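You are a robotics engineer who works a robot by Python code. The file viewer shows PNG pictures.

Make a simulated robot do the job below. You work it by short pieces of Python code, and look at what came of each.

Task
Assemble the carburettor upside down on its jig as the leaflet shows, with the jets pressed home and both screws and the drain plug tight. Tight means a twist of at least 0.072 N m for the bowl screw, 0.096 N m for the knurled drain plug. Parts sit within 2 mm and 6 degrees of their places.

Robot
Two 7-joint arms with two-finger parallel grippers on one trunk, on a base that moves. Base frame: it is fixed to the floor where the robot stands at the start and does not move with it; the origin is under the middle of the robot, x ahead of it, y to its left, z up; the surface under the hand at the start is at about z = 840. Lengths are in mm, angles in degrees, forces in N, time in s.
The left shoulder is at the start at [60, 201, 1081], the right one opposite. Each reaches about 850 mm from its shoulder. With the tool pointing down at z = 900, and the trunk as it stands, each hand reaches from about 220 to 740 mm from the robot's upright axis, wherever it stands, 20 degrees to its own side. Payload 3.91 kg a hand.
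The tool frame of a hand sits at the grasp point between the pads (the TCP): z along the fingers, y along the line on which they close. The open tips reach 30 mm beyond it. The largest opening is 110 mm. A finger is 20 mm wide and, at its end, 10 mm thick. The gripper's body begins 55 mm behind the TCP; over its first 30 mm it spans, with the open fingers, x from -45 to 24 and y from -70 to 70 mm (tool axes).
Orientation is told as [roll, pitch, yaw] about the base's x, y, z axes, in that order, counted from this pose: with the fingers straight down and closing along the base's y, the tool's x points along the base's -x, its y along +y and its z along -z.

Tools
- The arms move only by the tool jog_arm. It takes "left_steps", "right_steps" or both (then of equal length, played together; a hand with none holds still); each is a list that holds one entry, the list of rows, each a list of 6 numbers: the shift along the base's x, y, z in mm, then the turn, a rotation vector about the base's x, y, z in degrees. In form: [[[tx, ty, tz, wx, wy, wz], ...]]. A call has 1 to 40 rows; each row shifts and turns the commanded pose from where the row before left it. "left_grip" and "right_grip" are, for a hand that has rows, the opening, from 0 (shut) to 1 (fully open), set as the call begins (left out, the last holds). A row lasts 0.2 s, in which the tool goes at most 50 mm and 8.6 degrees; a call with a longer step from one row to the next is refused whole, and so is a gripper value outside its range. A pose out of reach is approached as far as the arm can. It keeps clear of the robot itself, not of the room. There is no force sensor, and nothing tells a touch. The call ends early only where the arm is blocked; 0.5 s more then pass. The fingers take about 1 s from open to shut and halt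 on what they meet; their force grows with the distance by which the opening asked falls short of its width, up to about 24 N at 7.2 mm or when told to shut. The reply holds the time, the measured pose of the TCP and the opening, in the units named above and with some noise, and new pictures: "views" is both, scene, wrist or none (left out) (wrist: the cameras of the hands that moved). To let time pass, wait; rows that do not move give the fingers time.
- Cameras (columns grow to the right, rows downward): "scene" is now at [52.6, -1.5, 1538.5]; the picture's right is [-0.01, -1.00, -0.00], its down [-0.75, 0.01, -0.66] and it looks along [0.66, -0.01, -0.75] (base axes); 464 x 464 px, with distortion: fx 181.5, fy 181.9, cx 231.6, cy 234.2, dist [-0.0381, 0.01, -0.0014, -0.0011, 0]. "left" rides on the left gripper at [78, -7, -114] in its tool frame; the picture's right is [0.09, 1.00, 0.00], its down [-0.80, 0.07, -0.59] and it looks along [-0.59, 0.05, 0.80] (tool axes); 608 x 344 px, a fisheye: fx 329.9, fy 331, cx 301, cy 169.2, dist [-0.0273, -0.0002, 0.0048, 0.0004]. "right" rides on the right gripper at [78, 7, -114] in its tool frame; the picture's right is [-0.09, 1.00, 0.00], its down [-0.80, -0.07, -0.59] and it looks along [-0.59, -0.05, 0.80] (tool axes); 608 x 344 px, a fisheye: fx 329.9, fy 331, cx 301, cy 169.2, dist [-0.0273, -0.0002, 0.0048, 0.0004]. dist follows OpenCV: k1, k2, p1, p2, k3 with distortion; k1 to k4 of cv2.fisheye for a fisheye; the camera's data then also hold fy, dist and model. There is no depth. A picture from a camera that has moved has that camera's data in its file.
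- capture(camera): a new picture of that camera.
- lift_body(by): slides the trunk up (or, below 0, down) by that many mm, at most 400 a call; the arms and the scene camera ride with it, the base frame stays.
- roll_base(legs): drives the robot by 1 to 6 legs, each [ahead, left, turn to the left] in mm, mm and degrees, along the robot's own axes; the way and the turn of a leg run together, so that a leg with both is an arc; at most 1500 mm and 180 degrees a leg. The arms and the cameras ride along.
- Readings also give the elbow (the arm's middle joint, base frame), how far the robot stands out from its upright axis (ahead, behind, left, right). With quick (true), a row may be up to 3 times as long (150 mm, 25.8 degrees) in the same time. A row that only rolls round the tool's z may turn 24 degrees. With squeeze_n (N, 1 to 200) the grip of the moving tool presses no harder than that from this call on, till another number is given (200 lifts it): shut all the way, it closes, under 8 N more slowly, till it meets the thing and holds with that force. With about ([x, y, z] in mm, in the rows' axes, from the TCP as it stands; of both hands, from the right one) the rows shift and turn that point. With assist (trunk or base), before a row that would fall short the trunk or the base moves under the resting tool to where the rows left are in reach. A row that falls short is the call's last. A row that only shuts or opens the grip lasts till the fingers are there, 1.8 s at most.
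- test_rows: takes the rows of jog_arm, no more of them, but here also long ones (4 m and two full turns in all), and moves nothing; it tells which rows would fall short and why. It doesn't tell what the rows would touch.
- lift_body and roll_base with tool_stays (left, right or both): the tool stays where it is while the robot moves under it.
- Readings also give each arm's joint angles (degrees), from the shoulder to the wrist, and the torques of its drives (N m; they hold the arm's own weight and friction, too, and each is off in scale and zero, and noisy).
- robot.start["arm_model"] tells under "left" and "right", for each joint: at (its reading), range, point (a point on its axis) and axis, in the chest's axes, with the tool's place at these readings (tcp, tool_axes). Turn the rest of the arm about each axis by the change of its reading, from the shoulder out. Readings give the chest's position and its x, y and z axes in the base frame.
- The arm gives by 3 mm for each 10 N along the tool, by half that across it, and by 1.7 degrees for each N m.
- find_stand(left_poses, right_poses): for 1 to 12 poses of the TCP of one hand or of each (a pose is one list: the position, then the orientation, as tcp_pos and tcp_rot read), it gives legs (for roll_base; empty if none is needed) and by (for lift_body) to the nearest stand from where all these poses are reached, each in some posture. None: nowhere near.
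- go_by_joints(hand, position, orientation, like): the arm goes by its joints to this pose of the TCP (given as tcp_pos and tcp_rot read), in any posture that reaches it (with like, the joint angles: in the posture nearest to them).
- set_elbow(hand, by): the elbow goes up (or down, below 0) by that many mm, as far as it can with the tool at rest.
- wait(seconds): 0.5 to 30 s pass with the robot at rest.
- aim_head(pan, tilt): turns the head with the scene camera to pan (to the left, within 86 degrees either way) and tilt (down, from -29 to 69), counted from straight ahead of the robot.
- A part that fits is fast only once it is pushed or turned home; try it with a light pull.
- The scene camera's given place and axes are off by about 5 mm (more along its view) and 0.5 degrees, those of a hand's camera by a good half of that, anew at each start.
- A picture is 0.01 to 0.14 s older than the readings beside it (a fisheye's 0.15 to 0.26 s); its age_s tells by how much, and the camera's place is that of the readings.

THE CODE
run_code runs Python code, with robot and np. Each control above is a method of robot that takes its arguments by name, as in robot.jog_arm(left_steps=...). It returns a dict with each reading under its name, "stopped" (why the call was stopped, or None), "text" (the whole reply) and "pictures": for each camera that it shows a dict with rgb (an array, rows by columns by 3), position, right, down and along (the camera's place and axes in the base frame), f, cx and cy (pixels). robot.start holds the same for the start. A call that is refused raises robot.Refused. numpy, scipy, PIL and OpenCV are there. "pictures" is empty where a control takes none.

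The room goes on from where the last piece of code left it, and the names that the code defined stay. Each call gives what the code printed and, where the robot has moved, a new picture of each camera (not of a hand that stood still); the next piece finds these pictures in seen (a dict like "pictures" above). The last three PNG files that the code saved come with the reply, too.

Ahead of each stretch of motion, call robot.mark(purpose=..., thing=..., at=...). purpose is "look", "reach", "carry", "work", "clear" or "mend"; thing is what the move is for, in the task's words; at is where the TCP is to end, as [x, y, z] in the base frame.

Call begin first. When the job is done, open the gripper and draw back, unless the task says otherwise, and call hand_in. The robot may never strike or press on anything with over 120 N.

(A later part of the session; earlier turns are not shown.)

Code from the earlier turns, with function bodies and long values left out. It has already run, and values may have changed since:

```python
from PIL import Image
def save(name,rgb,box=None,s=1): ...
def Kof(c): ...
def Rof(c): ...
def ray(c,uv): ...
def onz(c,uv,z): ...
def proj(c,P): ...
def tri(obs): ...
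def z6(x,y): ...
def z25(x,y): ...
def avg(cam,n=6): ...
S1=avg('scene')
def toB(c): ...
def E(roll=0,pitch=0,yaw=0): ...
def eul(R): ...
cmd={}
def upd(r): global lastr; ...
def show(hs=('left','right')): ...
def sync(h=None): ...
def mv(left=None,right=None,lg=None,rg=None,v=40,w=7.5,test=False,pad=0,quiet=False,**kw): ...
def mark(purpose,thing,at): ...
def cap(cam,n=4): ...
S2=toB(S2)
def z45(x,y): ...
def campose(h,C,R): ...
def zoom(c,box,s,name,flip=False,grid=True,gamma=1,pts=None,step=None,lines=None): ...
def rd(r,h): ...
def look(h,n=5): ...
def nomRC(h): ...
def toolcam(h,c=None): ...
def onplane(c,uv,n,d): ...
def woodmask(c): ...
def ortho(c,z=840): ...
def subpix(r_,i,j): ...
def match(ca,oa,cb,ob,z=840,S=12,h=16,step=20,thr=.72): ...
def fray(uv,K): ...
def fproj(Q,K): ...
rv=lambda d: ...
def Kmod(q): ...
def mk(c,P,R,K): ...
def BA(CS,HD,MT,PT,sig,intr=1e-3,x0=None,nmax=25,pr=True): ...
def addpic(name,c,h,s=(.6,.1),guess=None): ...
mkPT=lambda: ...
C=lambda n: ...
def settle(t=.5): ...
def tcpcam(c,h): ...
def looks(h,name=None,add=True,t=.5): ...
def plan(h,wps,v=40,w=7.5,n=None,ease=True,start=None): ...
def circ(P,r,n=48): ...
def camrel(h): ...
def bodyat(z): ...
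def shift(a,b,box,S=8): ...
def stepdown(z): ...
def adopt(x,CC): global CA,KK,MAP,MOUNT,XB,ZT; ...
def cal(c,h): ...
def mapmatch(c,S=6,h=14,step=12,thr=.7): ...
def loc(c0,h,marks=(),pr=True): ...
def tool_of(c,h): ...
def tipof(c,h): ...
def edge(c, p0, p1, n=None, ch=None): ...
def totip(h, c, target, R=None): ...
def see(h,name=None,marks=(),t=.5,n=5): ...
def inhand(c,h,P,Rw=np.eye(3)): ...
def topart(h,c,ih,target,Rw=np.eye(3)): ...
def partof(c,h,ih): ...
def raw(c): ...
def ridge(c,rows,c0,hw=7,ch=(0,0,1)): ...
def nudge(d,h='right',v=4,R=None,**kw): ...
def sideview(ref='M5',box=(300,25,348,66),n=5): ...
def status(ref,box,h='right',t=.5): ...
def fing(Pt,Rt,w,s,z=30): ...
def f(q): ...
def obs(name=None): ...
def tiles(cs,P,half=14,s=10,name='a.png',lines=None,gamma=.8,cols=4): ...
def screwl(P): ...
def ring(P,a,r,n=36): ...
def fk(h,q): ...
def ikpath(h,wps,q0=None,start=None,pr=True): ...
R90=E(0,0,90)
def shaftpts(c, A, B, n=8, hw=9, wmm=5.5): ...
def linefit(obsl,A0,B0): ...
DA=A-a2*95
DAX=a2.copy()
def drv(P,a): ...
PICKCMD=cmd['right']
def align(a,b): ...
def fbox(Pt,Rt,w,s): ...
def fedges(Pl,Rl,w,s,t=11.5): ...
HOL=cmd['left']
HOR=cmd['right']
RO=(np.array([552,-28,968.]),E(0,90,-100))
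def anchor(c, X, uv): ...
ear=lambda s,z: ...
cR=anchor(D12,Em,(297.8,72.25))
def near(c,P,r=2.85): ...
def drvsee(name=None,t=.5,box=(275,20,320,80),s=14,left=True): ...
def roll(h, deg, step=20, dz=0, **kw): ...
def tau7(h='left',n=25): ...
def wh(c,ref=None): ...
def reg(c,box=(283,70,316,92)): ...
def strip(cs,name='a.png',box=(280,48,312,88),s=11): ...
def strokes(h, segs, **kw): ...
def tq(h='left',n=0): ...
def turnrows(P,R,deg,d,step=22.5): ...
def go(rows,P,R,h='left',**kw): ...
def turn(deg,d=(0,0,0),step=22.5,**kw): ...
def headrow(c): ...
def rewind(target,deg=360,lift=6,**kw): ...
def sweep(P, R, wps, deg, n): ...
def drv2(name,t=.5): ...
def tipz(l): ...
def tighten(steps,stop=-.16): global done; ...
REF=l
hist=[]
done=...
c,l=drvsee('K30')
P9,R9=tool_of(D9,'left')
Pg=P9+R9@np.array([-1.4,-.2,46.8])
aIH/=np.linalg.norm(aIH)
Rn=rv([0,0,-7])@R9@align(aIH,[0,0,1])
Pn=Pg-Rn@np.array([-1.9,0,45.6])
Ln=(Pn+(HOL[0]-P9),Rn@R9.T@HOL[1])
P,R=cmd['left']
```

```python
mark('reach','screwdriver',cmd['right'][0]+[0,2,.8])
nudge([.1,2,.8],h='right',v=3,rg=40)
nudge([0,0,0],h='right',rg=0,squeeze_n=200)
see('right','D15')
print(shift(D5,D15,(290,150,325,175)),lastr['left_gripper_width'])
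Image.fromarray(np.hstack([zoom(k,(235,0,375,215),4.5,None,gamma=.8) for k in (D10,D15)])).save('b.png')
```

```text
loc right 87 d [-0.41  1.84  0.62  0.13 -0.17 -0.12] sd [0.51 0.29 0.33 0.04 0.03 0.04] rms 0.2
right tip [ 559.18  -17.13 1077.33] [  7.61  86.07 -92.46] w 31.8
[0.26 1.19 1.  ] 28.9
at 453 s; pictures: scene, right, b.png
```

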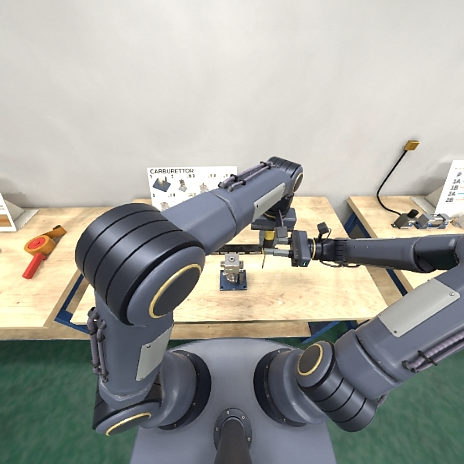

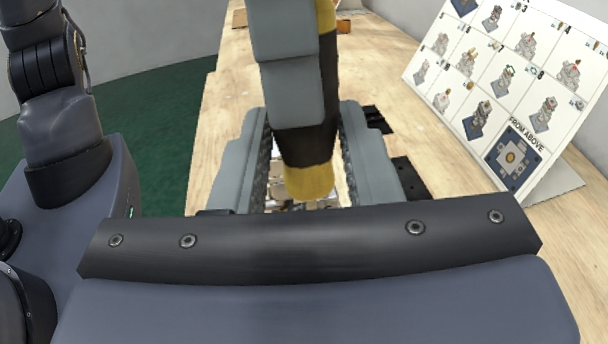

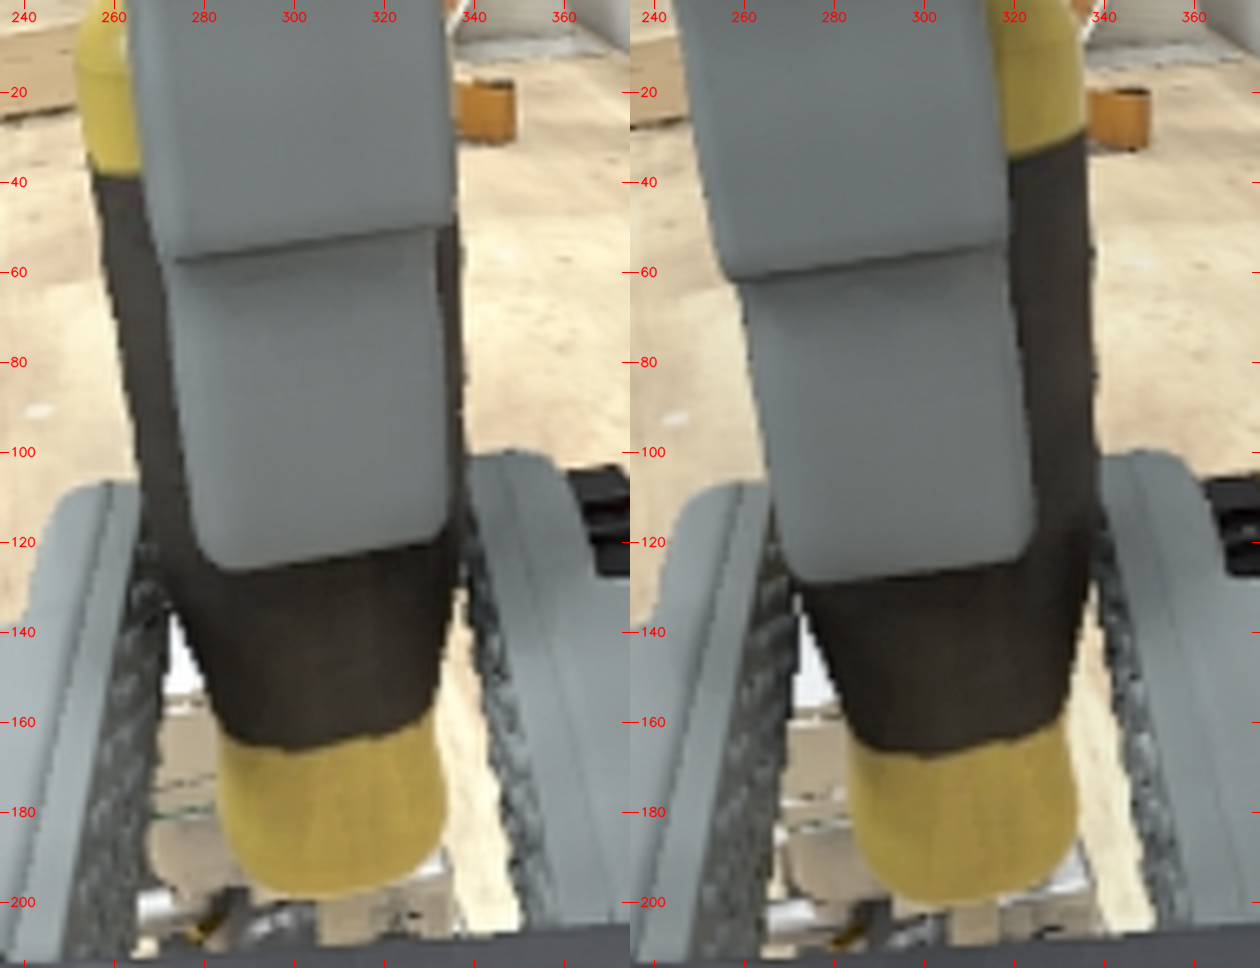

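```python
P,R=cmd['left']
mark('clear','screwdriver',P+[0,0,75])
nudge([0,0,0],h='left',lg=50)
mv(left=[(P+[0,0,72],R)],v=22,quiet=True)
r_=look('right',2);print(shift(D15,r_,(290,150,325,175)),shift(D5,r_,(280,10,320,46)),lastr['right_gripper_width'])
Pc,Rc=PICKCMD
mark('carry','screwdriver',Pc)
mv(left=[([550,60,1215],E(0,0,0)),([520,350,1140],E(0,0,0))],right=[([650,-140,1068],E(0,55,-75)),([740,-225,1000],E(0,15,-42)),(Pc+[0,0,60],Rc),(Pc+[0,0,12],Rc)],v=30,w=6)
see('right','D16')
print(shift(D3,D16,(290,150,325,175)),shift(D3,D16,(280,10,320,46)))
Image.fromarray(np.hstack([zoom(k,(235,0,375,215),4.5,None,gamma=.8) for k in (D3,D16)])).save('b.png')
```

```text
[-0.02  0.02  1.  ] [1.32 0.04 0.98] 31.8
t 460.9 stopped None base [175.2, 62.5, -12.5] chest [173.2, 63.1, 1081.1]
left [ 514.67  348.91 1141.5 ] [-0.1 -0.1  0. ] w 49.5 | err [-5.33 -1.09  1.5 ] [-0.1 -0.1 -0. ]
   q [-58.6, -2.8, -49.1, 104.4, -22.1, 81.3, 14.4] tau [-1.62, 1.51, 3.34, -6.32, 0.04, 0.07, -0.01]
right [ 776.65 -261.1   886.4 ] [ -0.3   0.1 -30.5] w 31.8 | err [-1.68  2.29 -1.59] [ 0.03 -0.1  -0.  ]
   q [14.0, 58.6, 1.6, 52.8, -23.3, 65.7, 25.7] tau [-7.84, -18.62, 2.59, -5.23, 0.15, 0.04, 0.06]
loc right 149 d [-1.87  2.38  0.09  0.   -0.03 -0.09] sd [0.15 0.12 0.07 0.03 0.05 0.01] rms 0.19
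right tip [ 774.46 -257.44  857.93] [ -0.32   0.05 -30.53] w 31.8
[0.34 0.96 1.  ] [0.81 0.86 0.99]
at 461 s; pictures: scene, right, left, b.png
```

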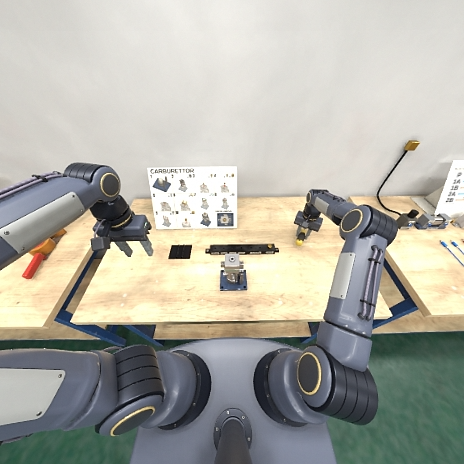

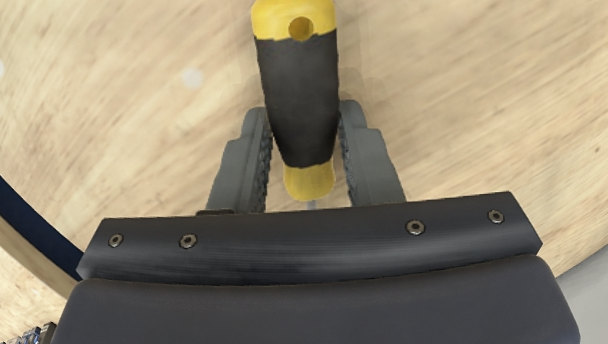

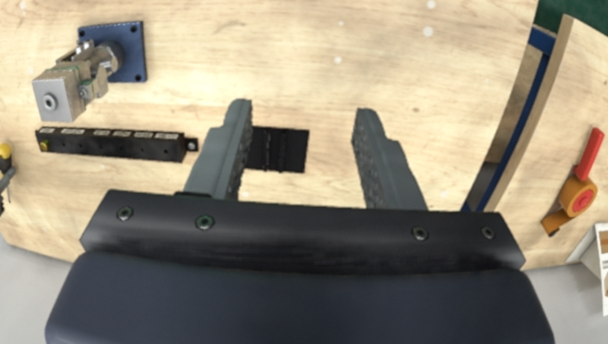

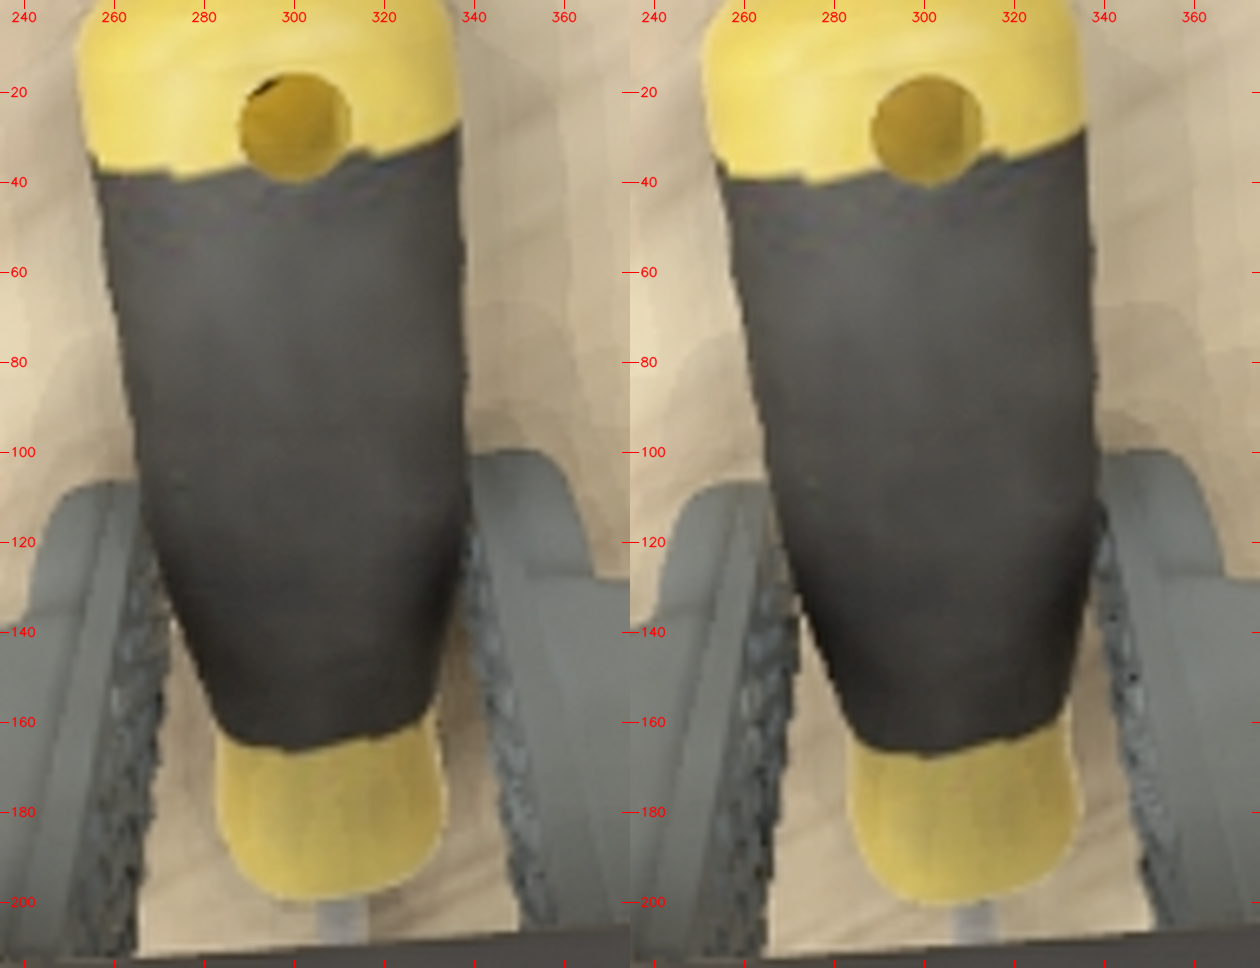

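```python
nudge([.3,-.5,-11.8],v=4)
D17=status(D16,(280,10,320,46))
mark('clear','screwdriver',cmd['right'][0]+[0,0,38])
nudge([0,0,0],rg=46)
nudge([0,0,38],v=14)
see('right','D18')
Image.fromarray(np.hstack([zoom(k,(235,0,375,215),4.5,None,gamma=.8,lines=[proj(k,l) for l in drv(DA,DAX)]) for k in (D1,D18)])).save('b.png')
```

```text
tip [ 775.17 -258.89  846.89] [ -0.34   0.06 -30.54] cmd-true [ 3.33 -5.14 -0.7 ] slip [-0.08  0.05  1.  ] w 31.8 tau [-7.9, -19.24, 2.3, -5.0, 0.12, 0.03, 0.06]
loc right 169 d [-1.58  3.34 -0.96 -0.01  0.06 -0.12] sd [0.15 0.13 0.07 0.03 0.04 0.01] rms 0.2
right tip [ 775.83 -259.73  884.38] [ -0.32   0.13 -30.56] w 45.5
at 466 s; pictures: scene, right, b.png
```

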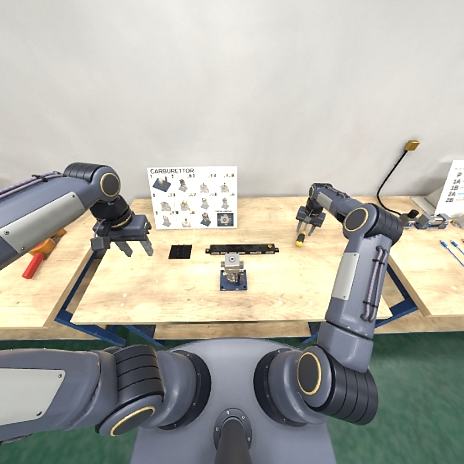

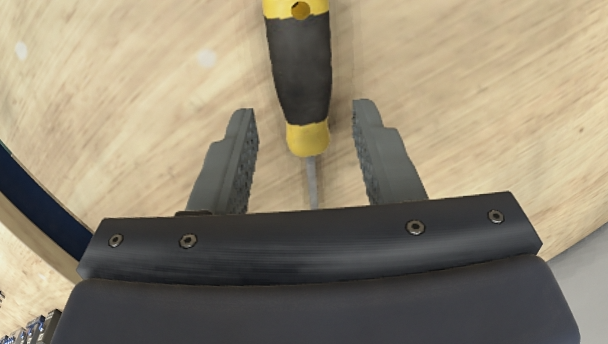

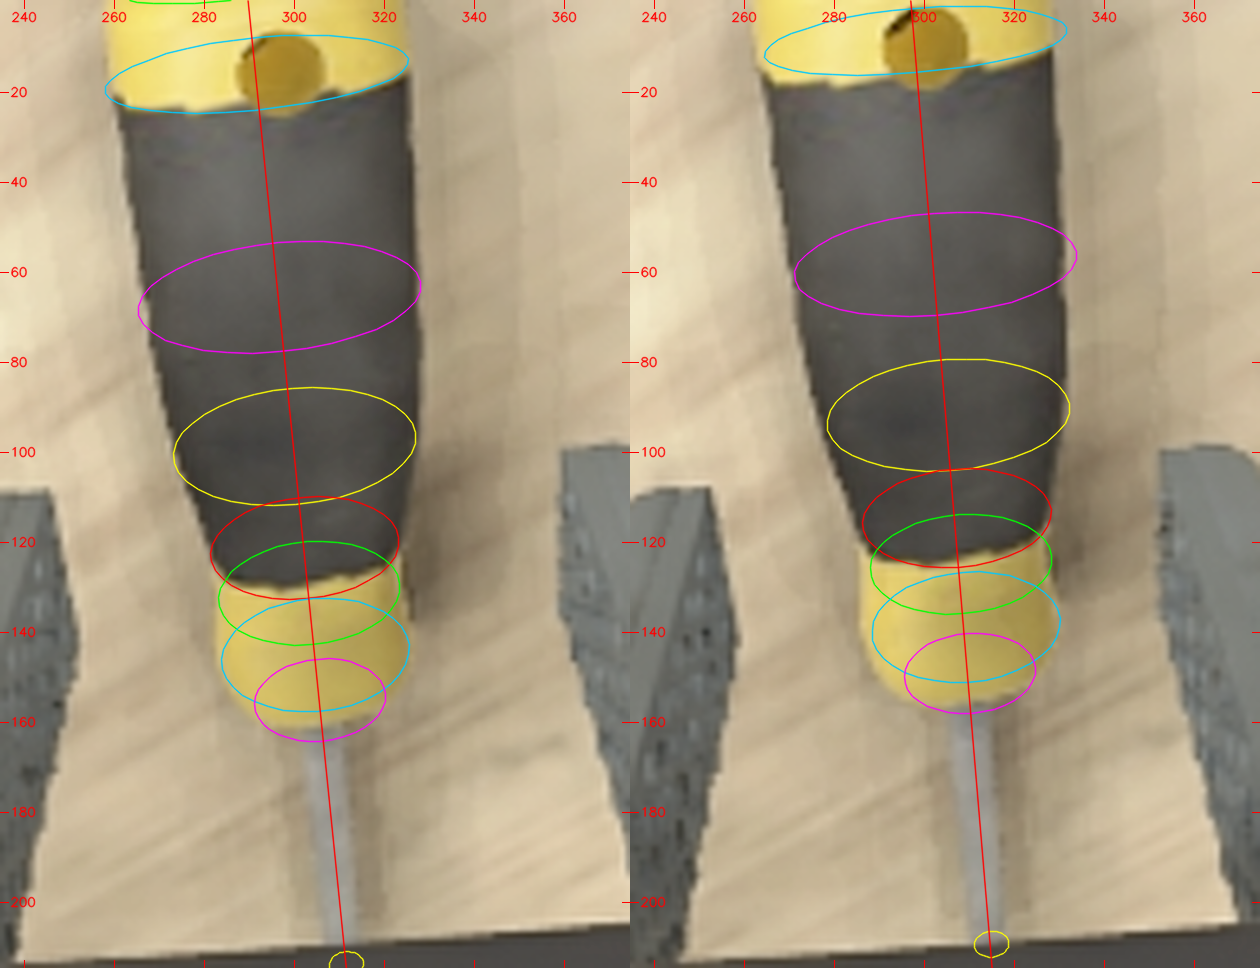

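```python
PL1,e=tri([(S1,(292.2,32)),(S2,(298.4,41.3)),(V2,(89.2,155.3)),(C('T1'),(155.5,191.2)),(P2,(40.3,153))]);print(PL1,e)
def plugl(P): return [circ(P,8),circ(P-[0,0,1],9),circ([P[0],P[1],866.7],9)]
cs=[('S1',S1),('S2',S2),('V2',V2),('P2',P2),('T1',C('T1')),('J2',C('J2')),('Q6',Q6),('D12',D12)]
tiles(cs,PL1-[0,0,5],half=28,s=6,name='a.png',lines=plugl(PL1))
```

```text
[708.45 -87.89 877.82] [[-0.3, 0.6], [-0.7, 0.0], [0.3, -0.3], [-0.3, 0.2], [-0.2, -0.5]]
at 466 s; pictures: a.png
```

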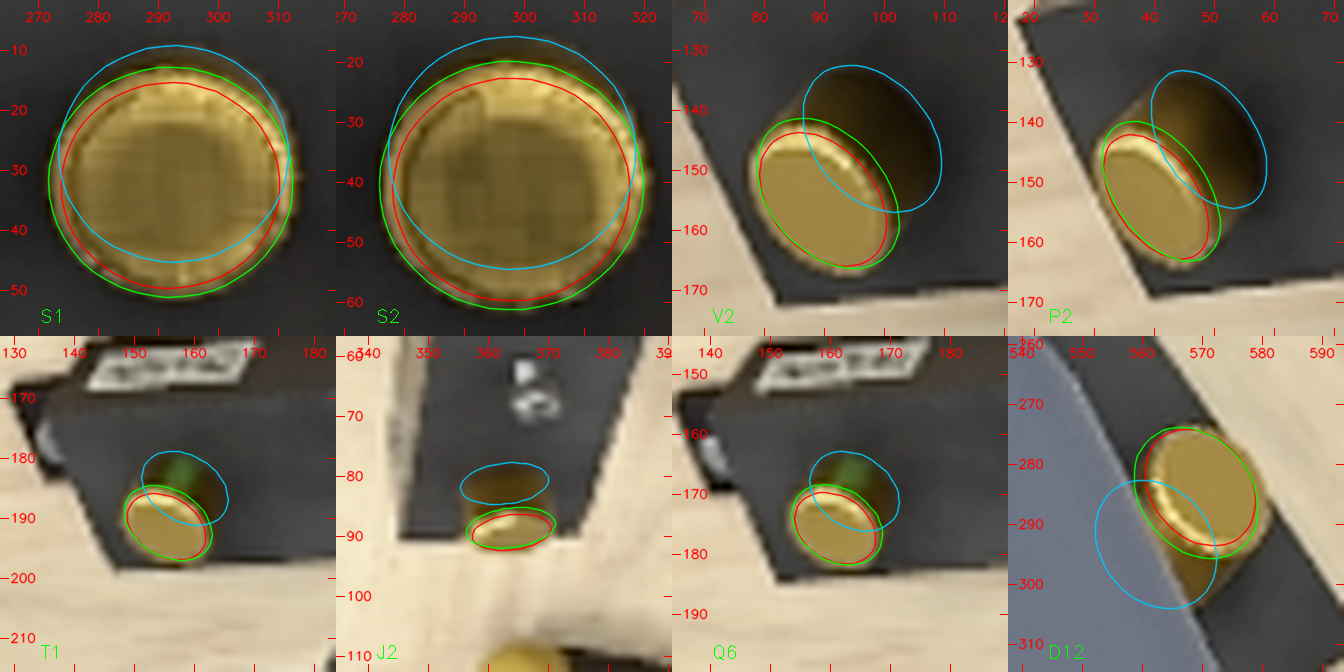

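```python
PL1=np.array([708.4,-87.9,878.3])
mark('reach','drain plug',[708.4,-87.9,916])
mv(right=[([750,-195,940],E(0,0,15)),([713,-100,932],E(0,0,80)),([711.5,-91,914.5],R90)],rg=32,v=30,w=8.3)
see('right','U1')
zoom(U1,(255,70,355,160),10,'a.png',gamma=.8,lines=[proj(U1,l) for l in plugl(PL1)])
```

```text
t 469.8 stopped None base [175.2, 62.5, -12.5] chest [173.1, 63.6, 1081.6]
right [708.91 -89.67 914.  ] [ 0.3 -0.1 90.2] w 31.5 | err [-2.59  1.33 -0.5 ] [0.1 0.3 0.2]
   q [10.9, 51.0, 24.5, 80.2, -44.7, 62.5, -60.1] tau [-6.83, -15.41, 5.11, -3.74, 0.23, 0.06, -0.03]
loc right 301 d [ 0.14  1.72 -0.32  0.1  -0.07  0.06] sd [0.07 0.1  0.06 0.03 0.01 0.01] rms 0.17
right tip [708.52 -86.71 885.08] [ 0.24 -0.33 90.07] w 31.5
at 470 s; pictures: scene, right, a.png
```

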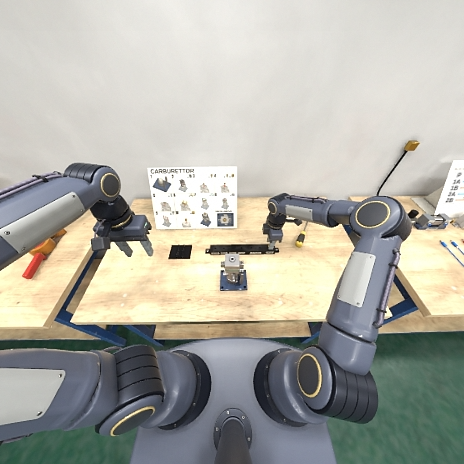

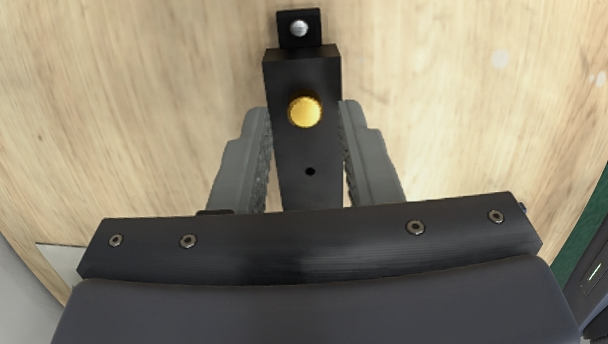

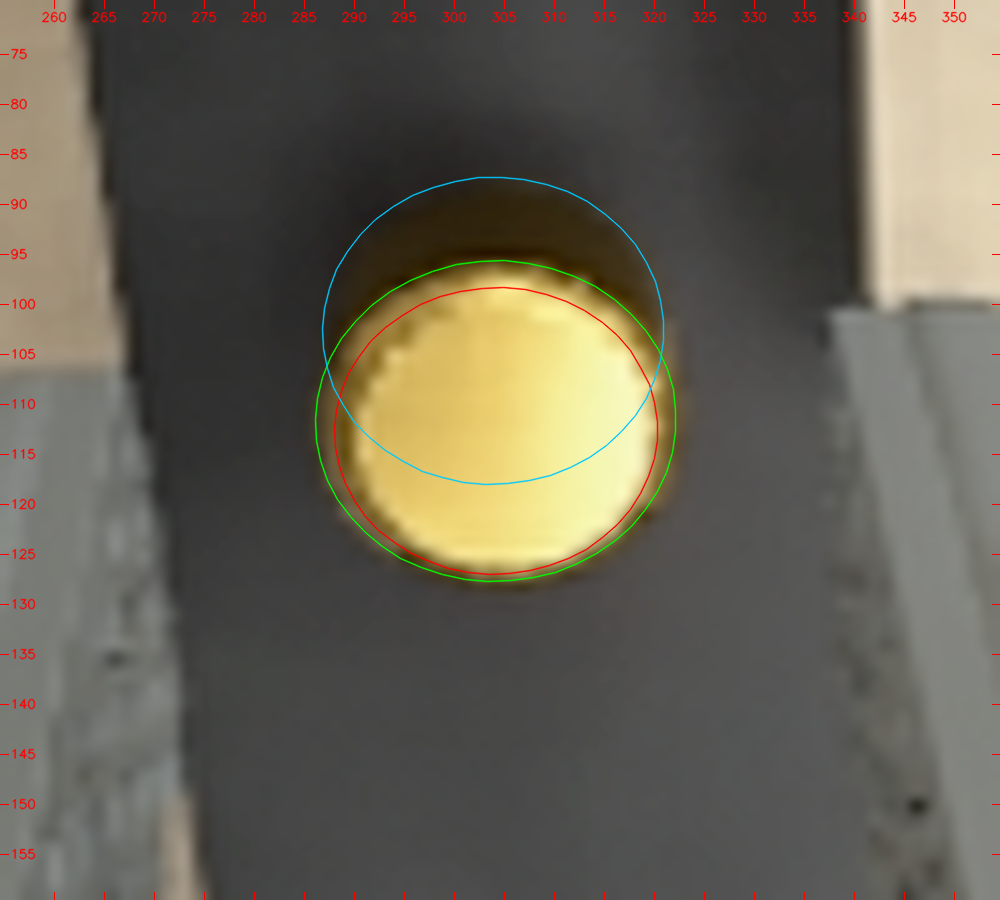

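```python
PL2=onz(U1,(304.9,112.8),878.3);print(PL2)
P,R=totip('right',U1,[PL2[0]+.15,PL2[1],869.6],R90)
mv(right=[(P+[0,0,8],R),(P,R)],v=6,rg=26,quiet=True)
see('right','U2')
zoom(U2,(260,85,350,160),10,'a.png',gamma=.8,lines=[proj(U2,l) for l in plugl(PL2)])
print(inhand(U2,'right',PL2)[0])
```

```text
[708.01 -87.92 878.3 ]
loc right 246 d [ 0.38  1.1  -0.39  0.19 -0.16  0.06] sd [0.08 0.12 0.07 0.04 0.01 0.01] rms 0.16
right tip [707.29 -87.89 870.35] [-0.17  0.18 90.01] w 25.6
[ 0.06 -0.74 22.06]
at 472 s; pictures: scene, right, a.png
```

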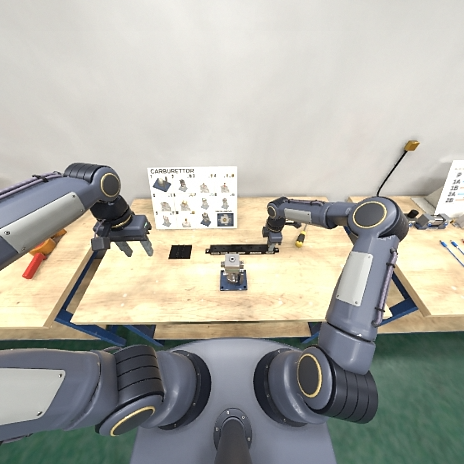

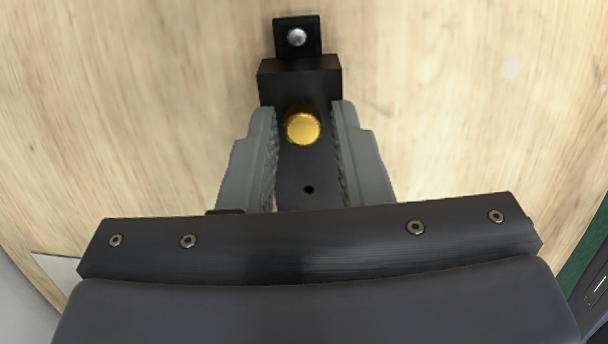

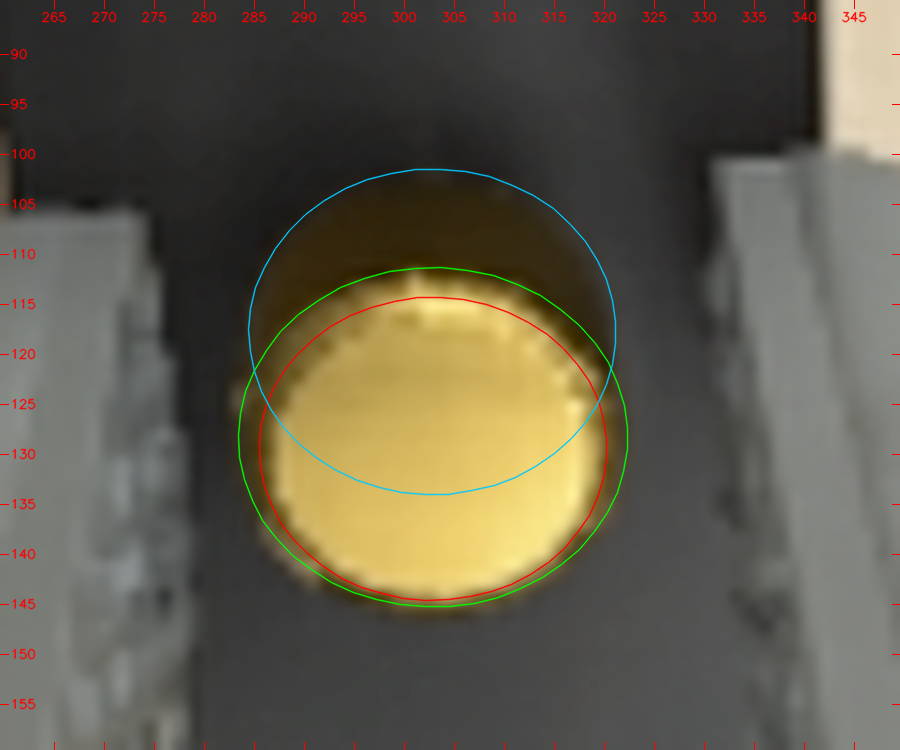

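```python
nudge([.65,0,-.6],v=2)
nudge([0,0,0],rg=0,squeeze_n=20)
see('right','U3')
zoom(U3,(270,90,340,155),12,'a.png',gamma=.8,lines=[proj(U3,l) for l in plugl(PL2)])
BOSS=np.array([561.3,87.6,1004.5])
wp=[(cmd['right'][0]+[0,0,25],R90),([690,-60,980],E(0,0,120)),([620,30,1065],E(0,0,180)),([563,85,1060],E(0,0,230))]
ikpath('right',wp+[([563,85,1045],E(0,0,y)) for y in (140,50,-40,-130)])
def rowsfor(h,wps,**k): return plan(h,wps,**k)[0]
rows=rowsfor('right',wp,v=60,w=15)+[[0,0,-15,0,0,0]]+[[0,0,0,0,0,-22.5]]*16
print(len(rows),robot.test_rows(right_steps=[rows])['text'])
```

```text
loc right 246 d [ 0.45  1.8  -0.67  0.07 -0.03 -0.07] sd [0.08 0.11 0.07 0.04 0.01 0.01] rms 0.17
right tip [708.08 -87.46 869.06] [-0.02  0.18 89.53] w 16.8
right [712. -92. 923.] [ 11.  51.  25.  79. -44.  64. -61.] elbow [ 467. -228. 1267.] wrist [ 712.  -92. 1128.] 
right [690. -60. 980.] [ 10.  46.  33.  82. -45.  71. -85.] elbow [ 449. -229. 1289.] wrist [ 690.  -60. 1185.] 
right [ 620.   30. 1065.] [   5.   41.   49.   88.  -46.   82. -127.] elbow [ 432. -215. 1314.] wrist [ 620.   30. 1270.] 
right [ 563.   85. 1060.] [   3.   45.   59.   95.  -50.   83. -161.] elbow [ 450. -204. 1301.] wrist [ 563.   85. 1265.] 
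right [ 563.   85. 1045.] [ -6.  38.  41.  97. -40.  73. -79.] elbow [ 420. -178. 1339.] wrist [ 563.   85. 1250.] 
right [ 563.   85. 1045.] [-19.  34.  22.  97. -30.  68.   3.] elbow [ 390. -147. 1367.] wrist [ 563.   85. 1250.] 
right [ 563.   85. 1045.] [-33.  32.   3.  97. -20.  65.  85.] elbow [ 364. -114. 1384.] wrist [ 563.   85. 1250.] 
right [ 563.   85. 1045.] [-47.  33. -17.  97.  -9.  62. 166.] elbow [ 338.  -77. 1394.] wrist [ 563.   85. 1250.] 
29 every row is in reach
at 474 s; pictures: scene, right, a.png
```

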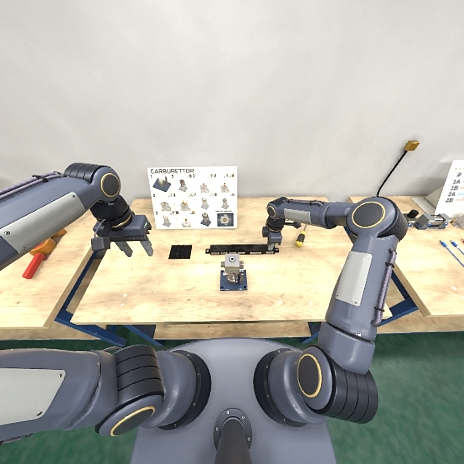

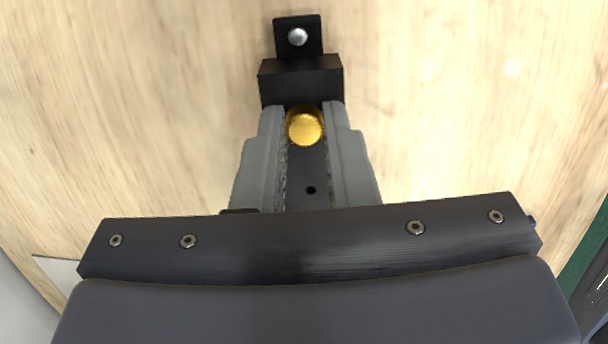

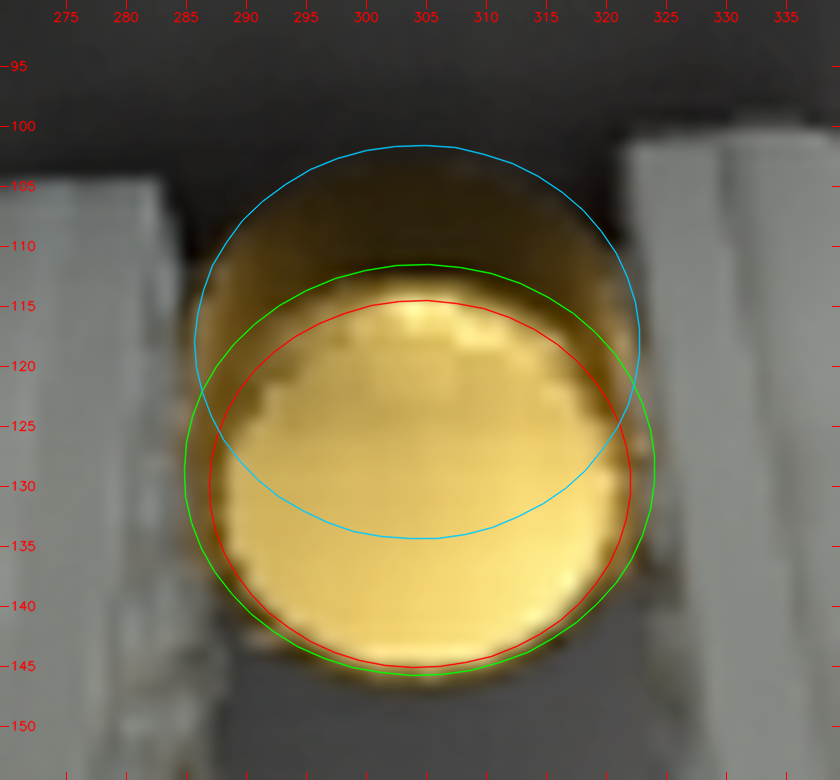

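```python
IHP=inhand(U3,'right',onz(U3,(304.6,130.3),878.3));print(IHP[0])
RP=E(0,0,227)
mark('carry','drain plug',[561.3,87.6,1066])
nudge([0,0,16],v=5)
Tt=BOSS+[0,0,11.5+29+IHP[0][2]]+[1.8,-2.4,-1.2]
mv(right=[(cmd['right'][0]+[-3,4,30],E(0,0,100)),([670,-35,1020],E(0,0,145)),([600,45,1078],E(0,0,195)),(Tt,RP)],v=30,w=8.3)
see('right','U4')
print(partof(U4,'right',IHP)[0],shift(U3,U4,(286,110,324,148)),cmd['right'][0]-tool_of(U4,'right')[0])
zoom(U4,(245,40,365,160),8,'a.png',gamma=.8,lines=[proj(U4,circ(BOSS,4.5)),proj(U4,circ(BOSS,10))])
```

```text
[ 0.45  0.1  20.76]
t 479.6 stopped None base [175.2, 62.5, -12.5] chest [174.1, 63.6, 1081.5]
right [ 561.49   87.7  1064.2 ] [   0.2   -0.2 -133.2] w 16.8 | err [-1.61  2.5  -0.36] [-0.28 -0.01 -0.2 ]
   q [2.5, 44.3, 58.7, 95.2, -48.9, 83.7, -157.8] tau [-5.4, -12.49, 5.75, -3.67, 0.18, -0.03, 0.07]
loc right 499 d [2.31 2.14 0.93 0.08 0.01 0.07] sd [0.11 0.07 0.06 0.01 0.01 0.01] rms 0.18
right tip [ 562.47   88.26 1035.27] [   0.05   -0.27 -133.26] w 16.8
[ 562.87   88.56 1044.51] [-5.  8. -1.] [ 0.55 -3.18 -0.71]
at 480 s; pictures: scene, right, a.png
```

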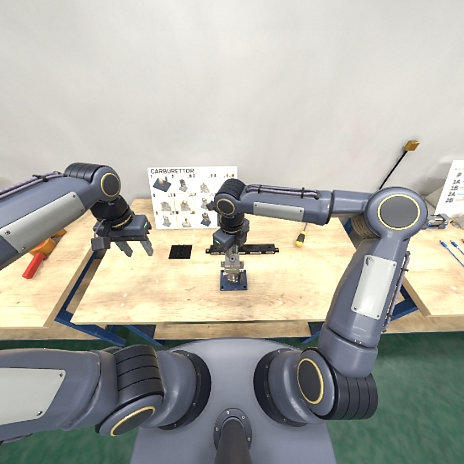

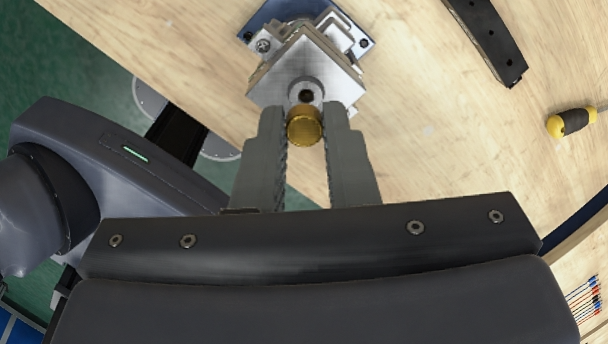

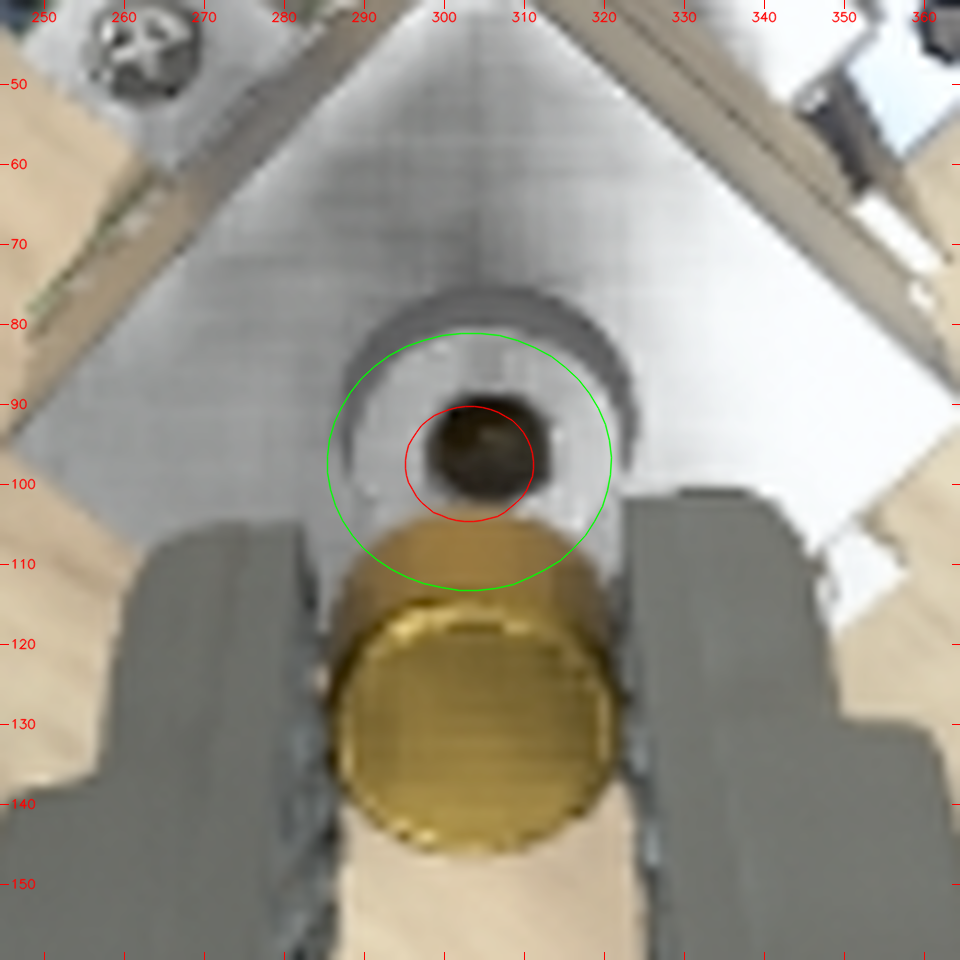

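```python
IHP=inhand(U4,'right',onz(U4,(304.1,130.5),partof(U4,'right',IHP)[0][2]));print(IHP[0])
B2_=onz(U4,(305.6,95.4),1004.5);print(B2_)
P,R=topart('right',U4,IHP,B2_+[0,0,11.5+11.5])
mv(right=[(P+[0,0,8],R),(P,R)],v=6,quiet=True)
see('right','U5')
print(partof(U5,'right',IHP)[0],shift(U4,U5,(286,110,324,148)),cmd['right'][0]-tool_of(U5,'right')[0])
zoom(U5,(245,40,365,160),8,'a.png',gamma=.8,lines=[proj(U5,circ(B2_,9.5)),proj(U5,circ(B2_-[0,0,4.5],10.6))])
```

```text
[ 0.36 -0.13 20.76]
[ 563.2    87.48 1004.5 ]
loc right 489 d [ 1.85  1.5  -0.55  0.18  0.1   0.02] sd [0.1  0.07 0.05 0.01 0.01 0.01] rms 0.19
right tip [ 563.01   87.32 1017.78] [   0.07   -0.26 -133.28] w 16.8
[ 563.19   87.72 1027.02] [-0.08 -0.07  0.97] [ 0.57 -3.42 -0.23]
at 482 s; pictures: scene, right, a.png
```

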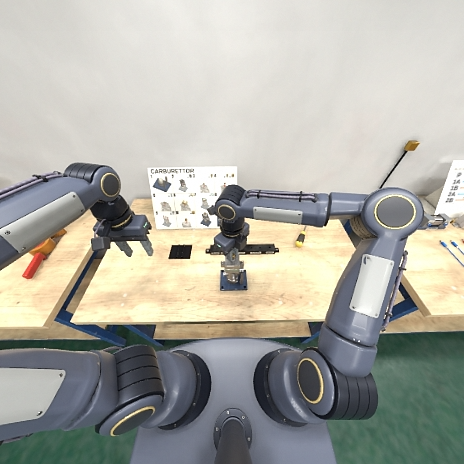

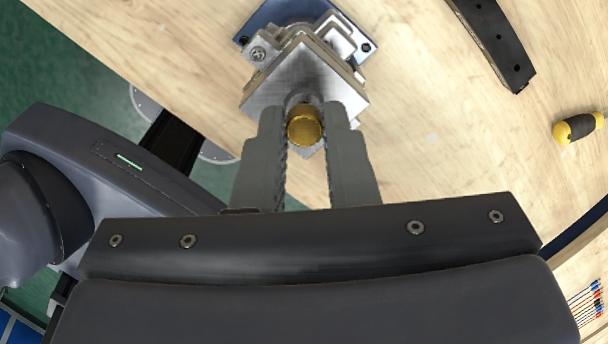

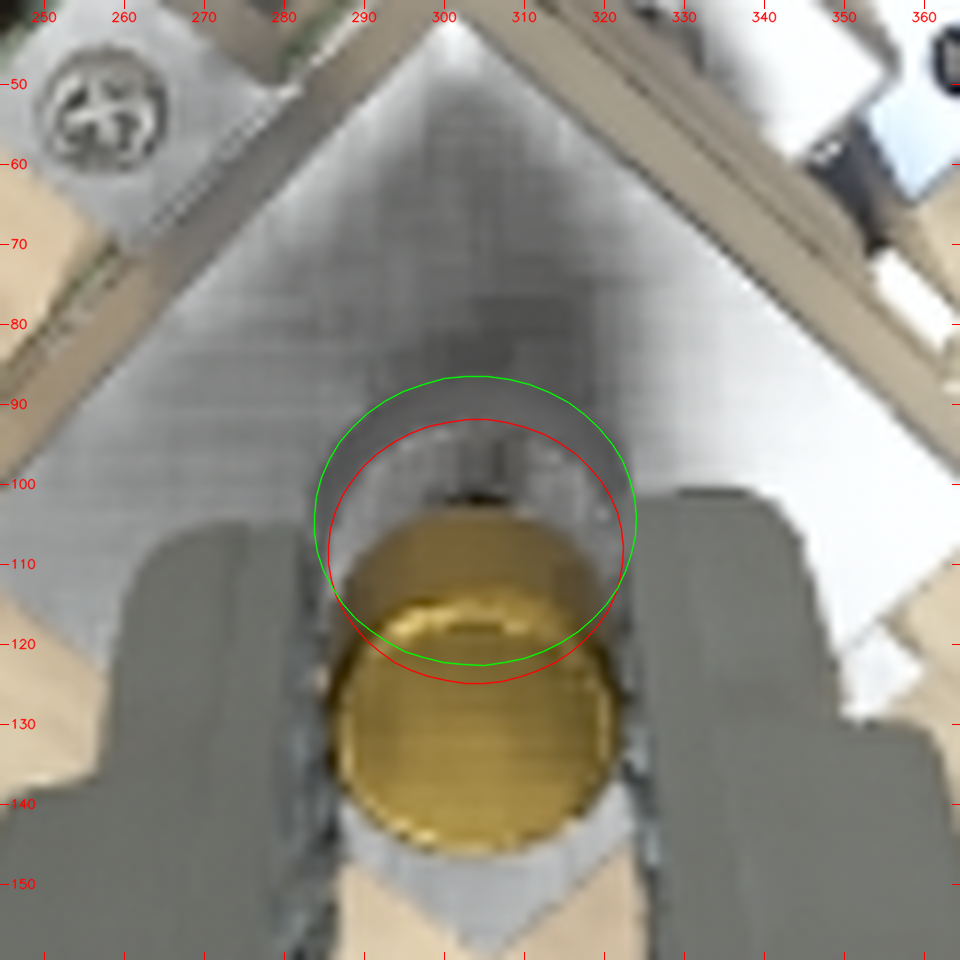

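```python
mark('work','drain plug',cmd['right'][0]+[0,0,-9])
for d in ([0,-.2,-5],[0,0,-2.5],[0,0,-2],[0,0,-1.5]):
    nudge(d,v=2)
    U6=status(U5,(286,110,324,148));Pp=partof(U6,'right',IHP)[0];g=cmd['right'][0]-tool_of(U6,'right')[0];print('plug top',Pp)
    if g[2]<-1.2 or abs(shift(U5,U6,(286,110,324,148))[1])>.8: break
zoom(U6,(245,40,365,160),8,'a.png',gamma=.8,lines=[proj(U6,circ(B2_,9.5)),proj(U6,circ(B2_-[0,0,4.5],10.6))])
```

```text
tip [ 564.24   86.49 1013.89] [   0.04   -0.3  -133.33] cmd-true [-0.68 -2.79 -1.34] slip [-0.03  0.01  0.99] w 16.8 tau [-6.0, -12.37, 5.67, -3.32, 0.12, 0.0, 0.0]
plug top [ 564.42   86.88 1023.13]
at 483 s; pictures: scene, right, a.png
```

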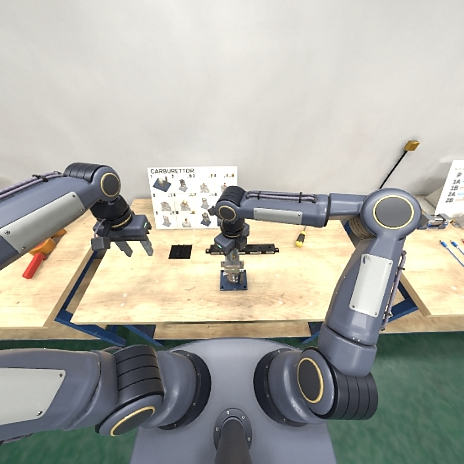

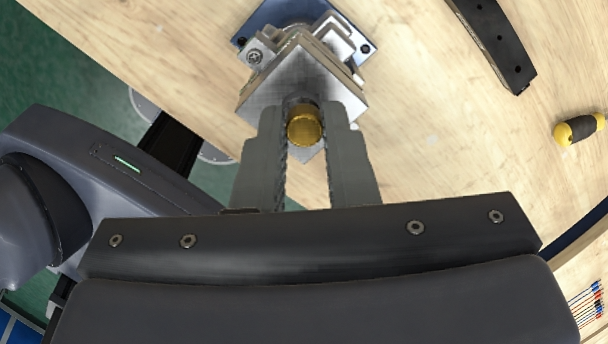

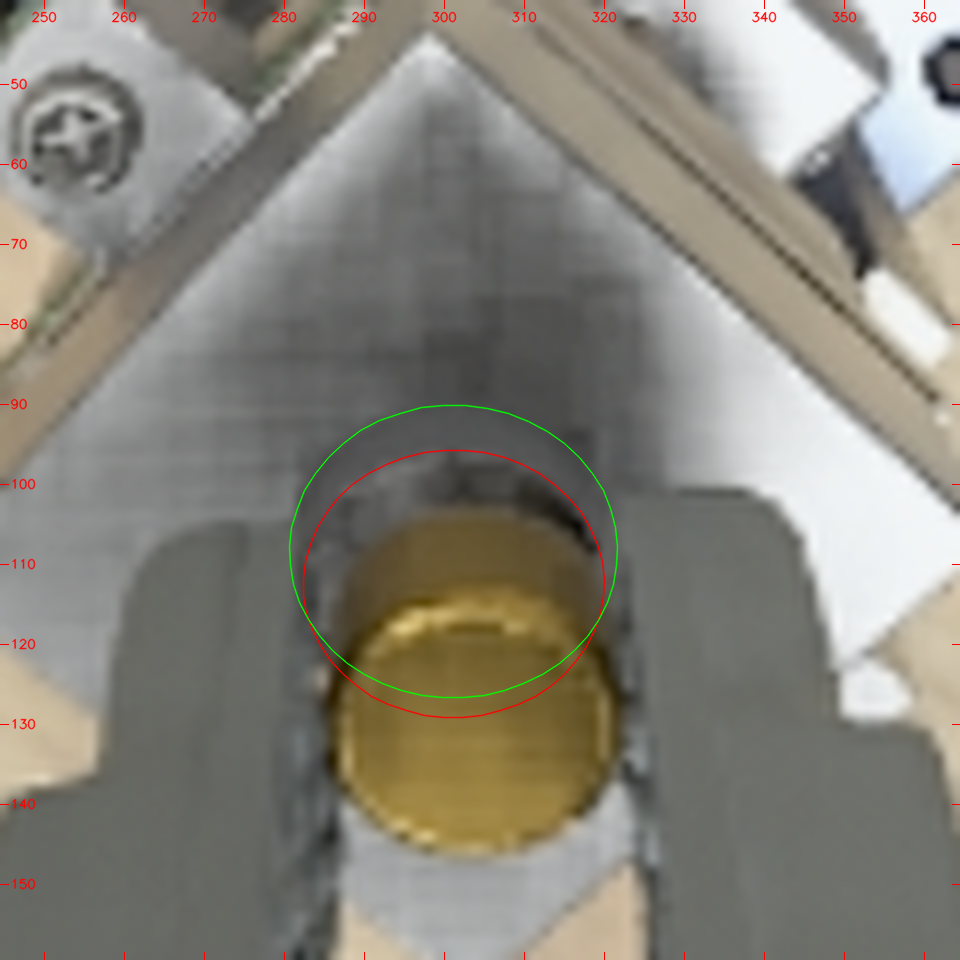

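```python
nudge([-1.2,.6,0],v=2)
for d in ([0,0,-3],[0,0,-2],[0,0,-1.5]):
    nudge(d,v=1.5)
    U7=status(U5,(286,110,324,148));Pp=partof(U7,'right',IHP)[0];g=cmd['right'][0]-tool_of(U7,'right')[0];print('plug top',Pp)
    if g[2]<-2.1 or abs(shift(U5,U7,(286,110,324,148))[1])>.8: break
zoom(U7,(245,40,365,160),8,'a.png',gamma=.8,lines=[proj(U7,circ(B2_,9.5)),proj(U7,circ(B2_-[0,0,4.5],10.6))])
```

```text
tip [ 562.6    87.25 1010.88] [  -0.04   -0.17 -133.29] cmd-true [-0.22 -2.88 -1.33] slip [-0.02  0.03  0.95] w 16.8 tau [-5.79, -11.69, 5.39, -3.05, 0.18, 0.12, 0.03]
plug top [ 562.77   87.63 1020.12]
tip [ 562.6    87.61 1010.93] [   0.08   -0.27 -133.29] cmd-true [-0.21 -3.32 -3.38] slip [0.   0.03 0.95] w 16.8 tau [-5.86, -10.11, 4.33, -2.05, 0.23, -0.26, 0.01]
plug top [ 562.77   88.01 1020.17]
at 486 s; pictures: scene, right, a.png
```

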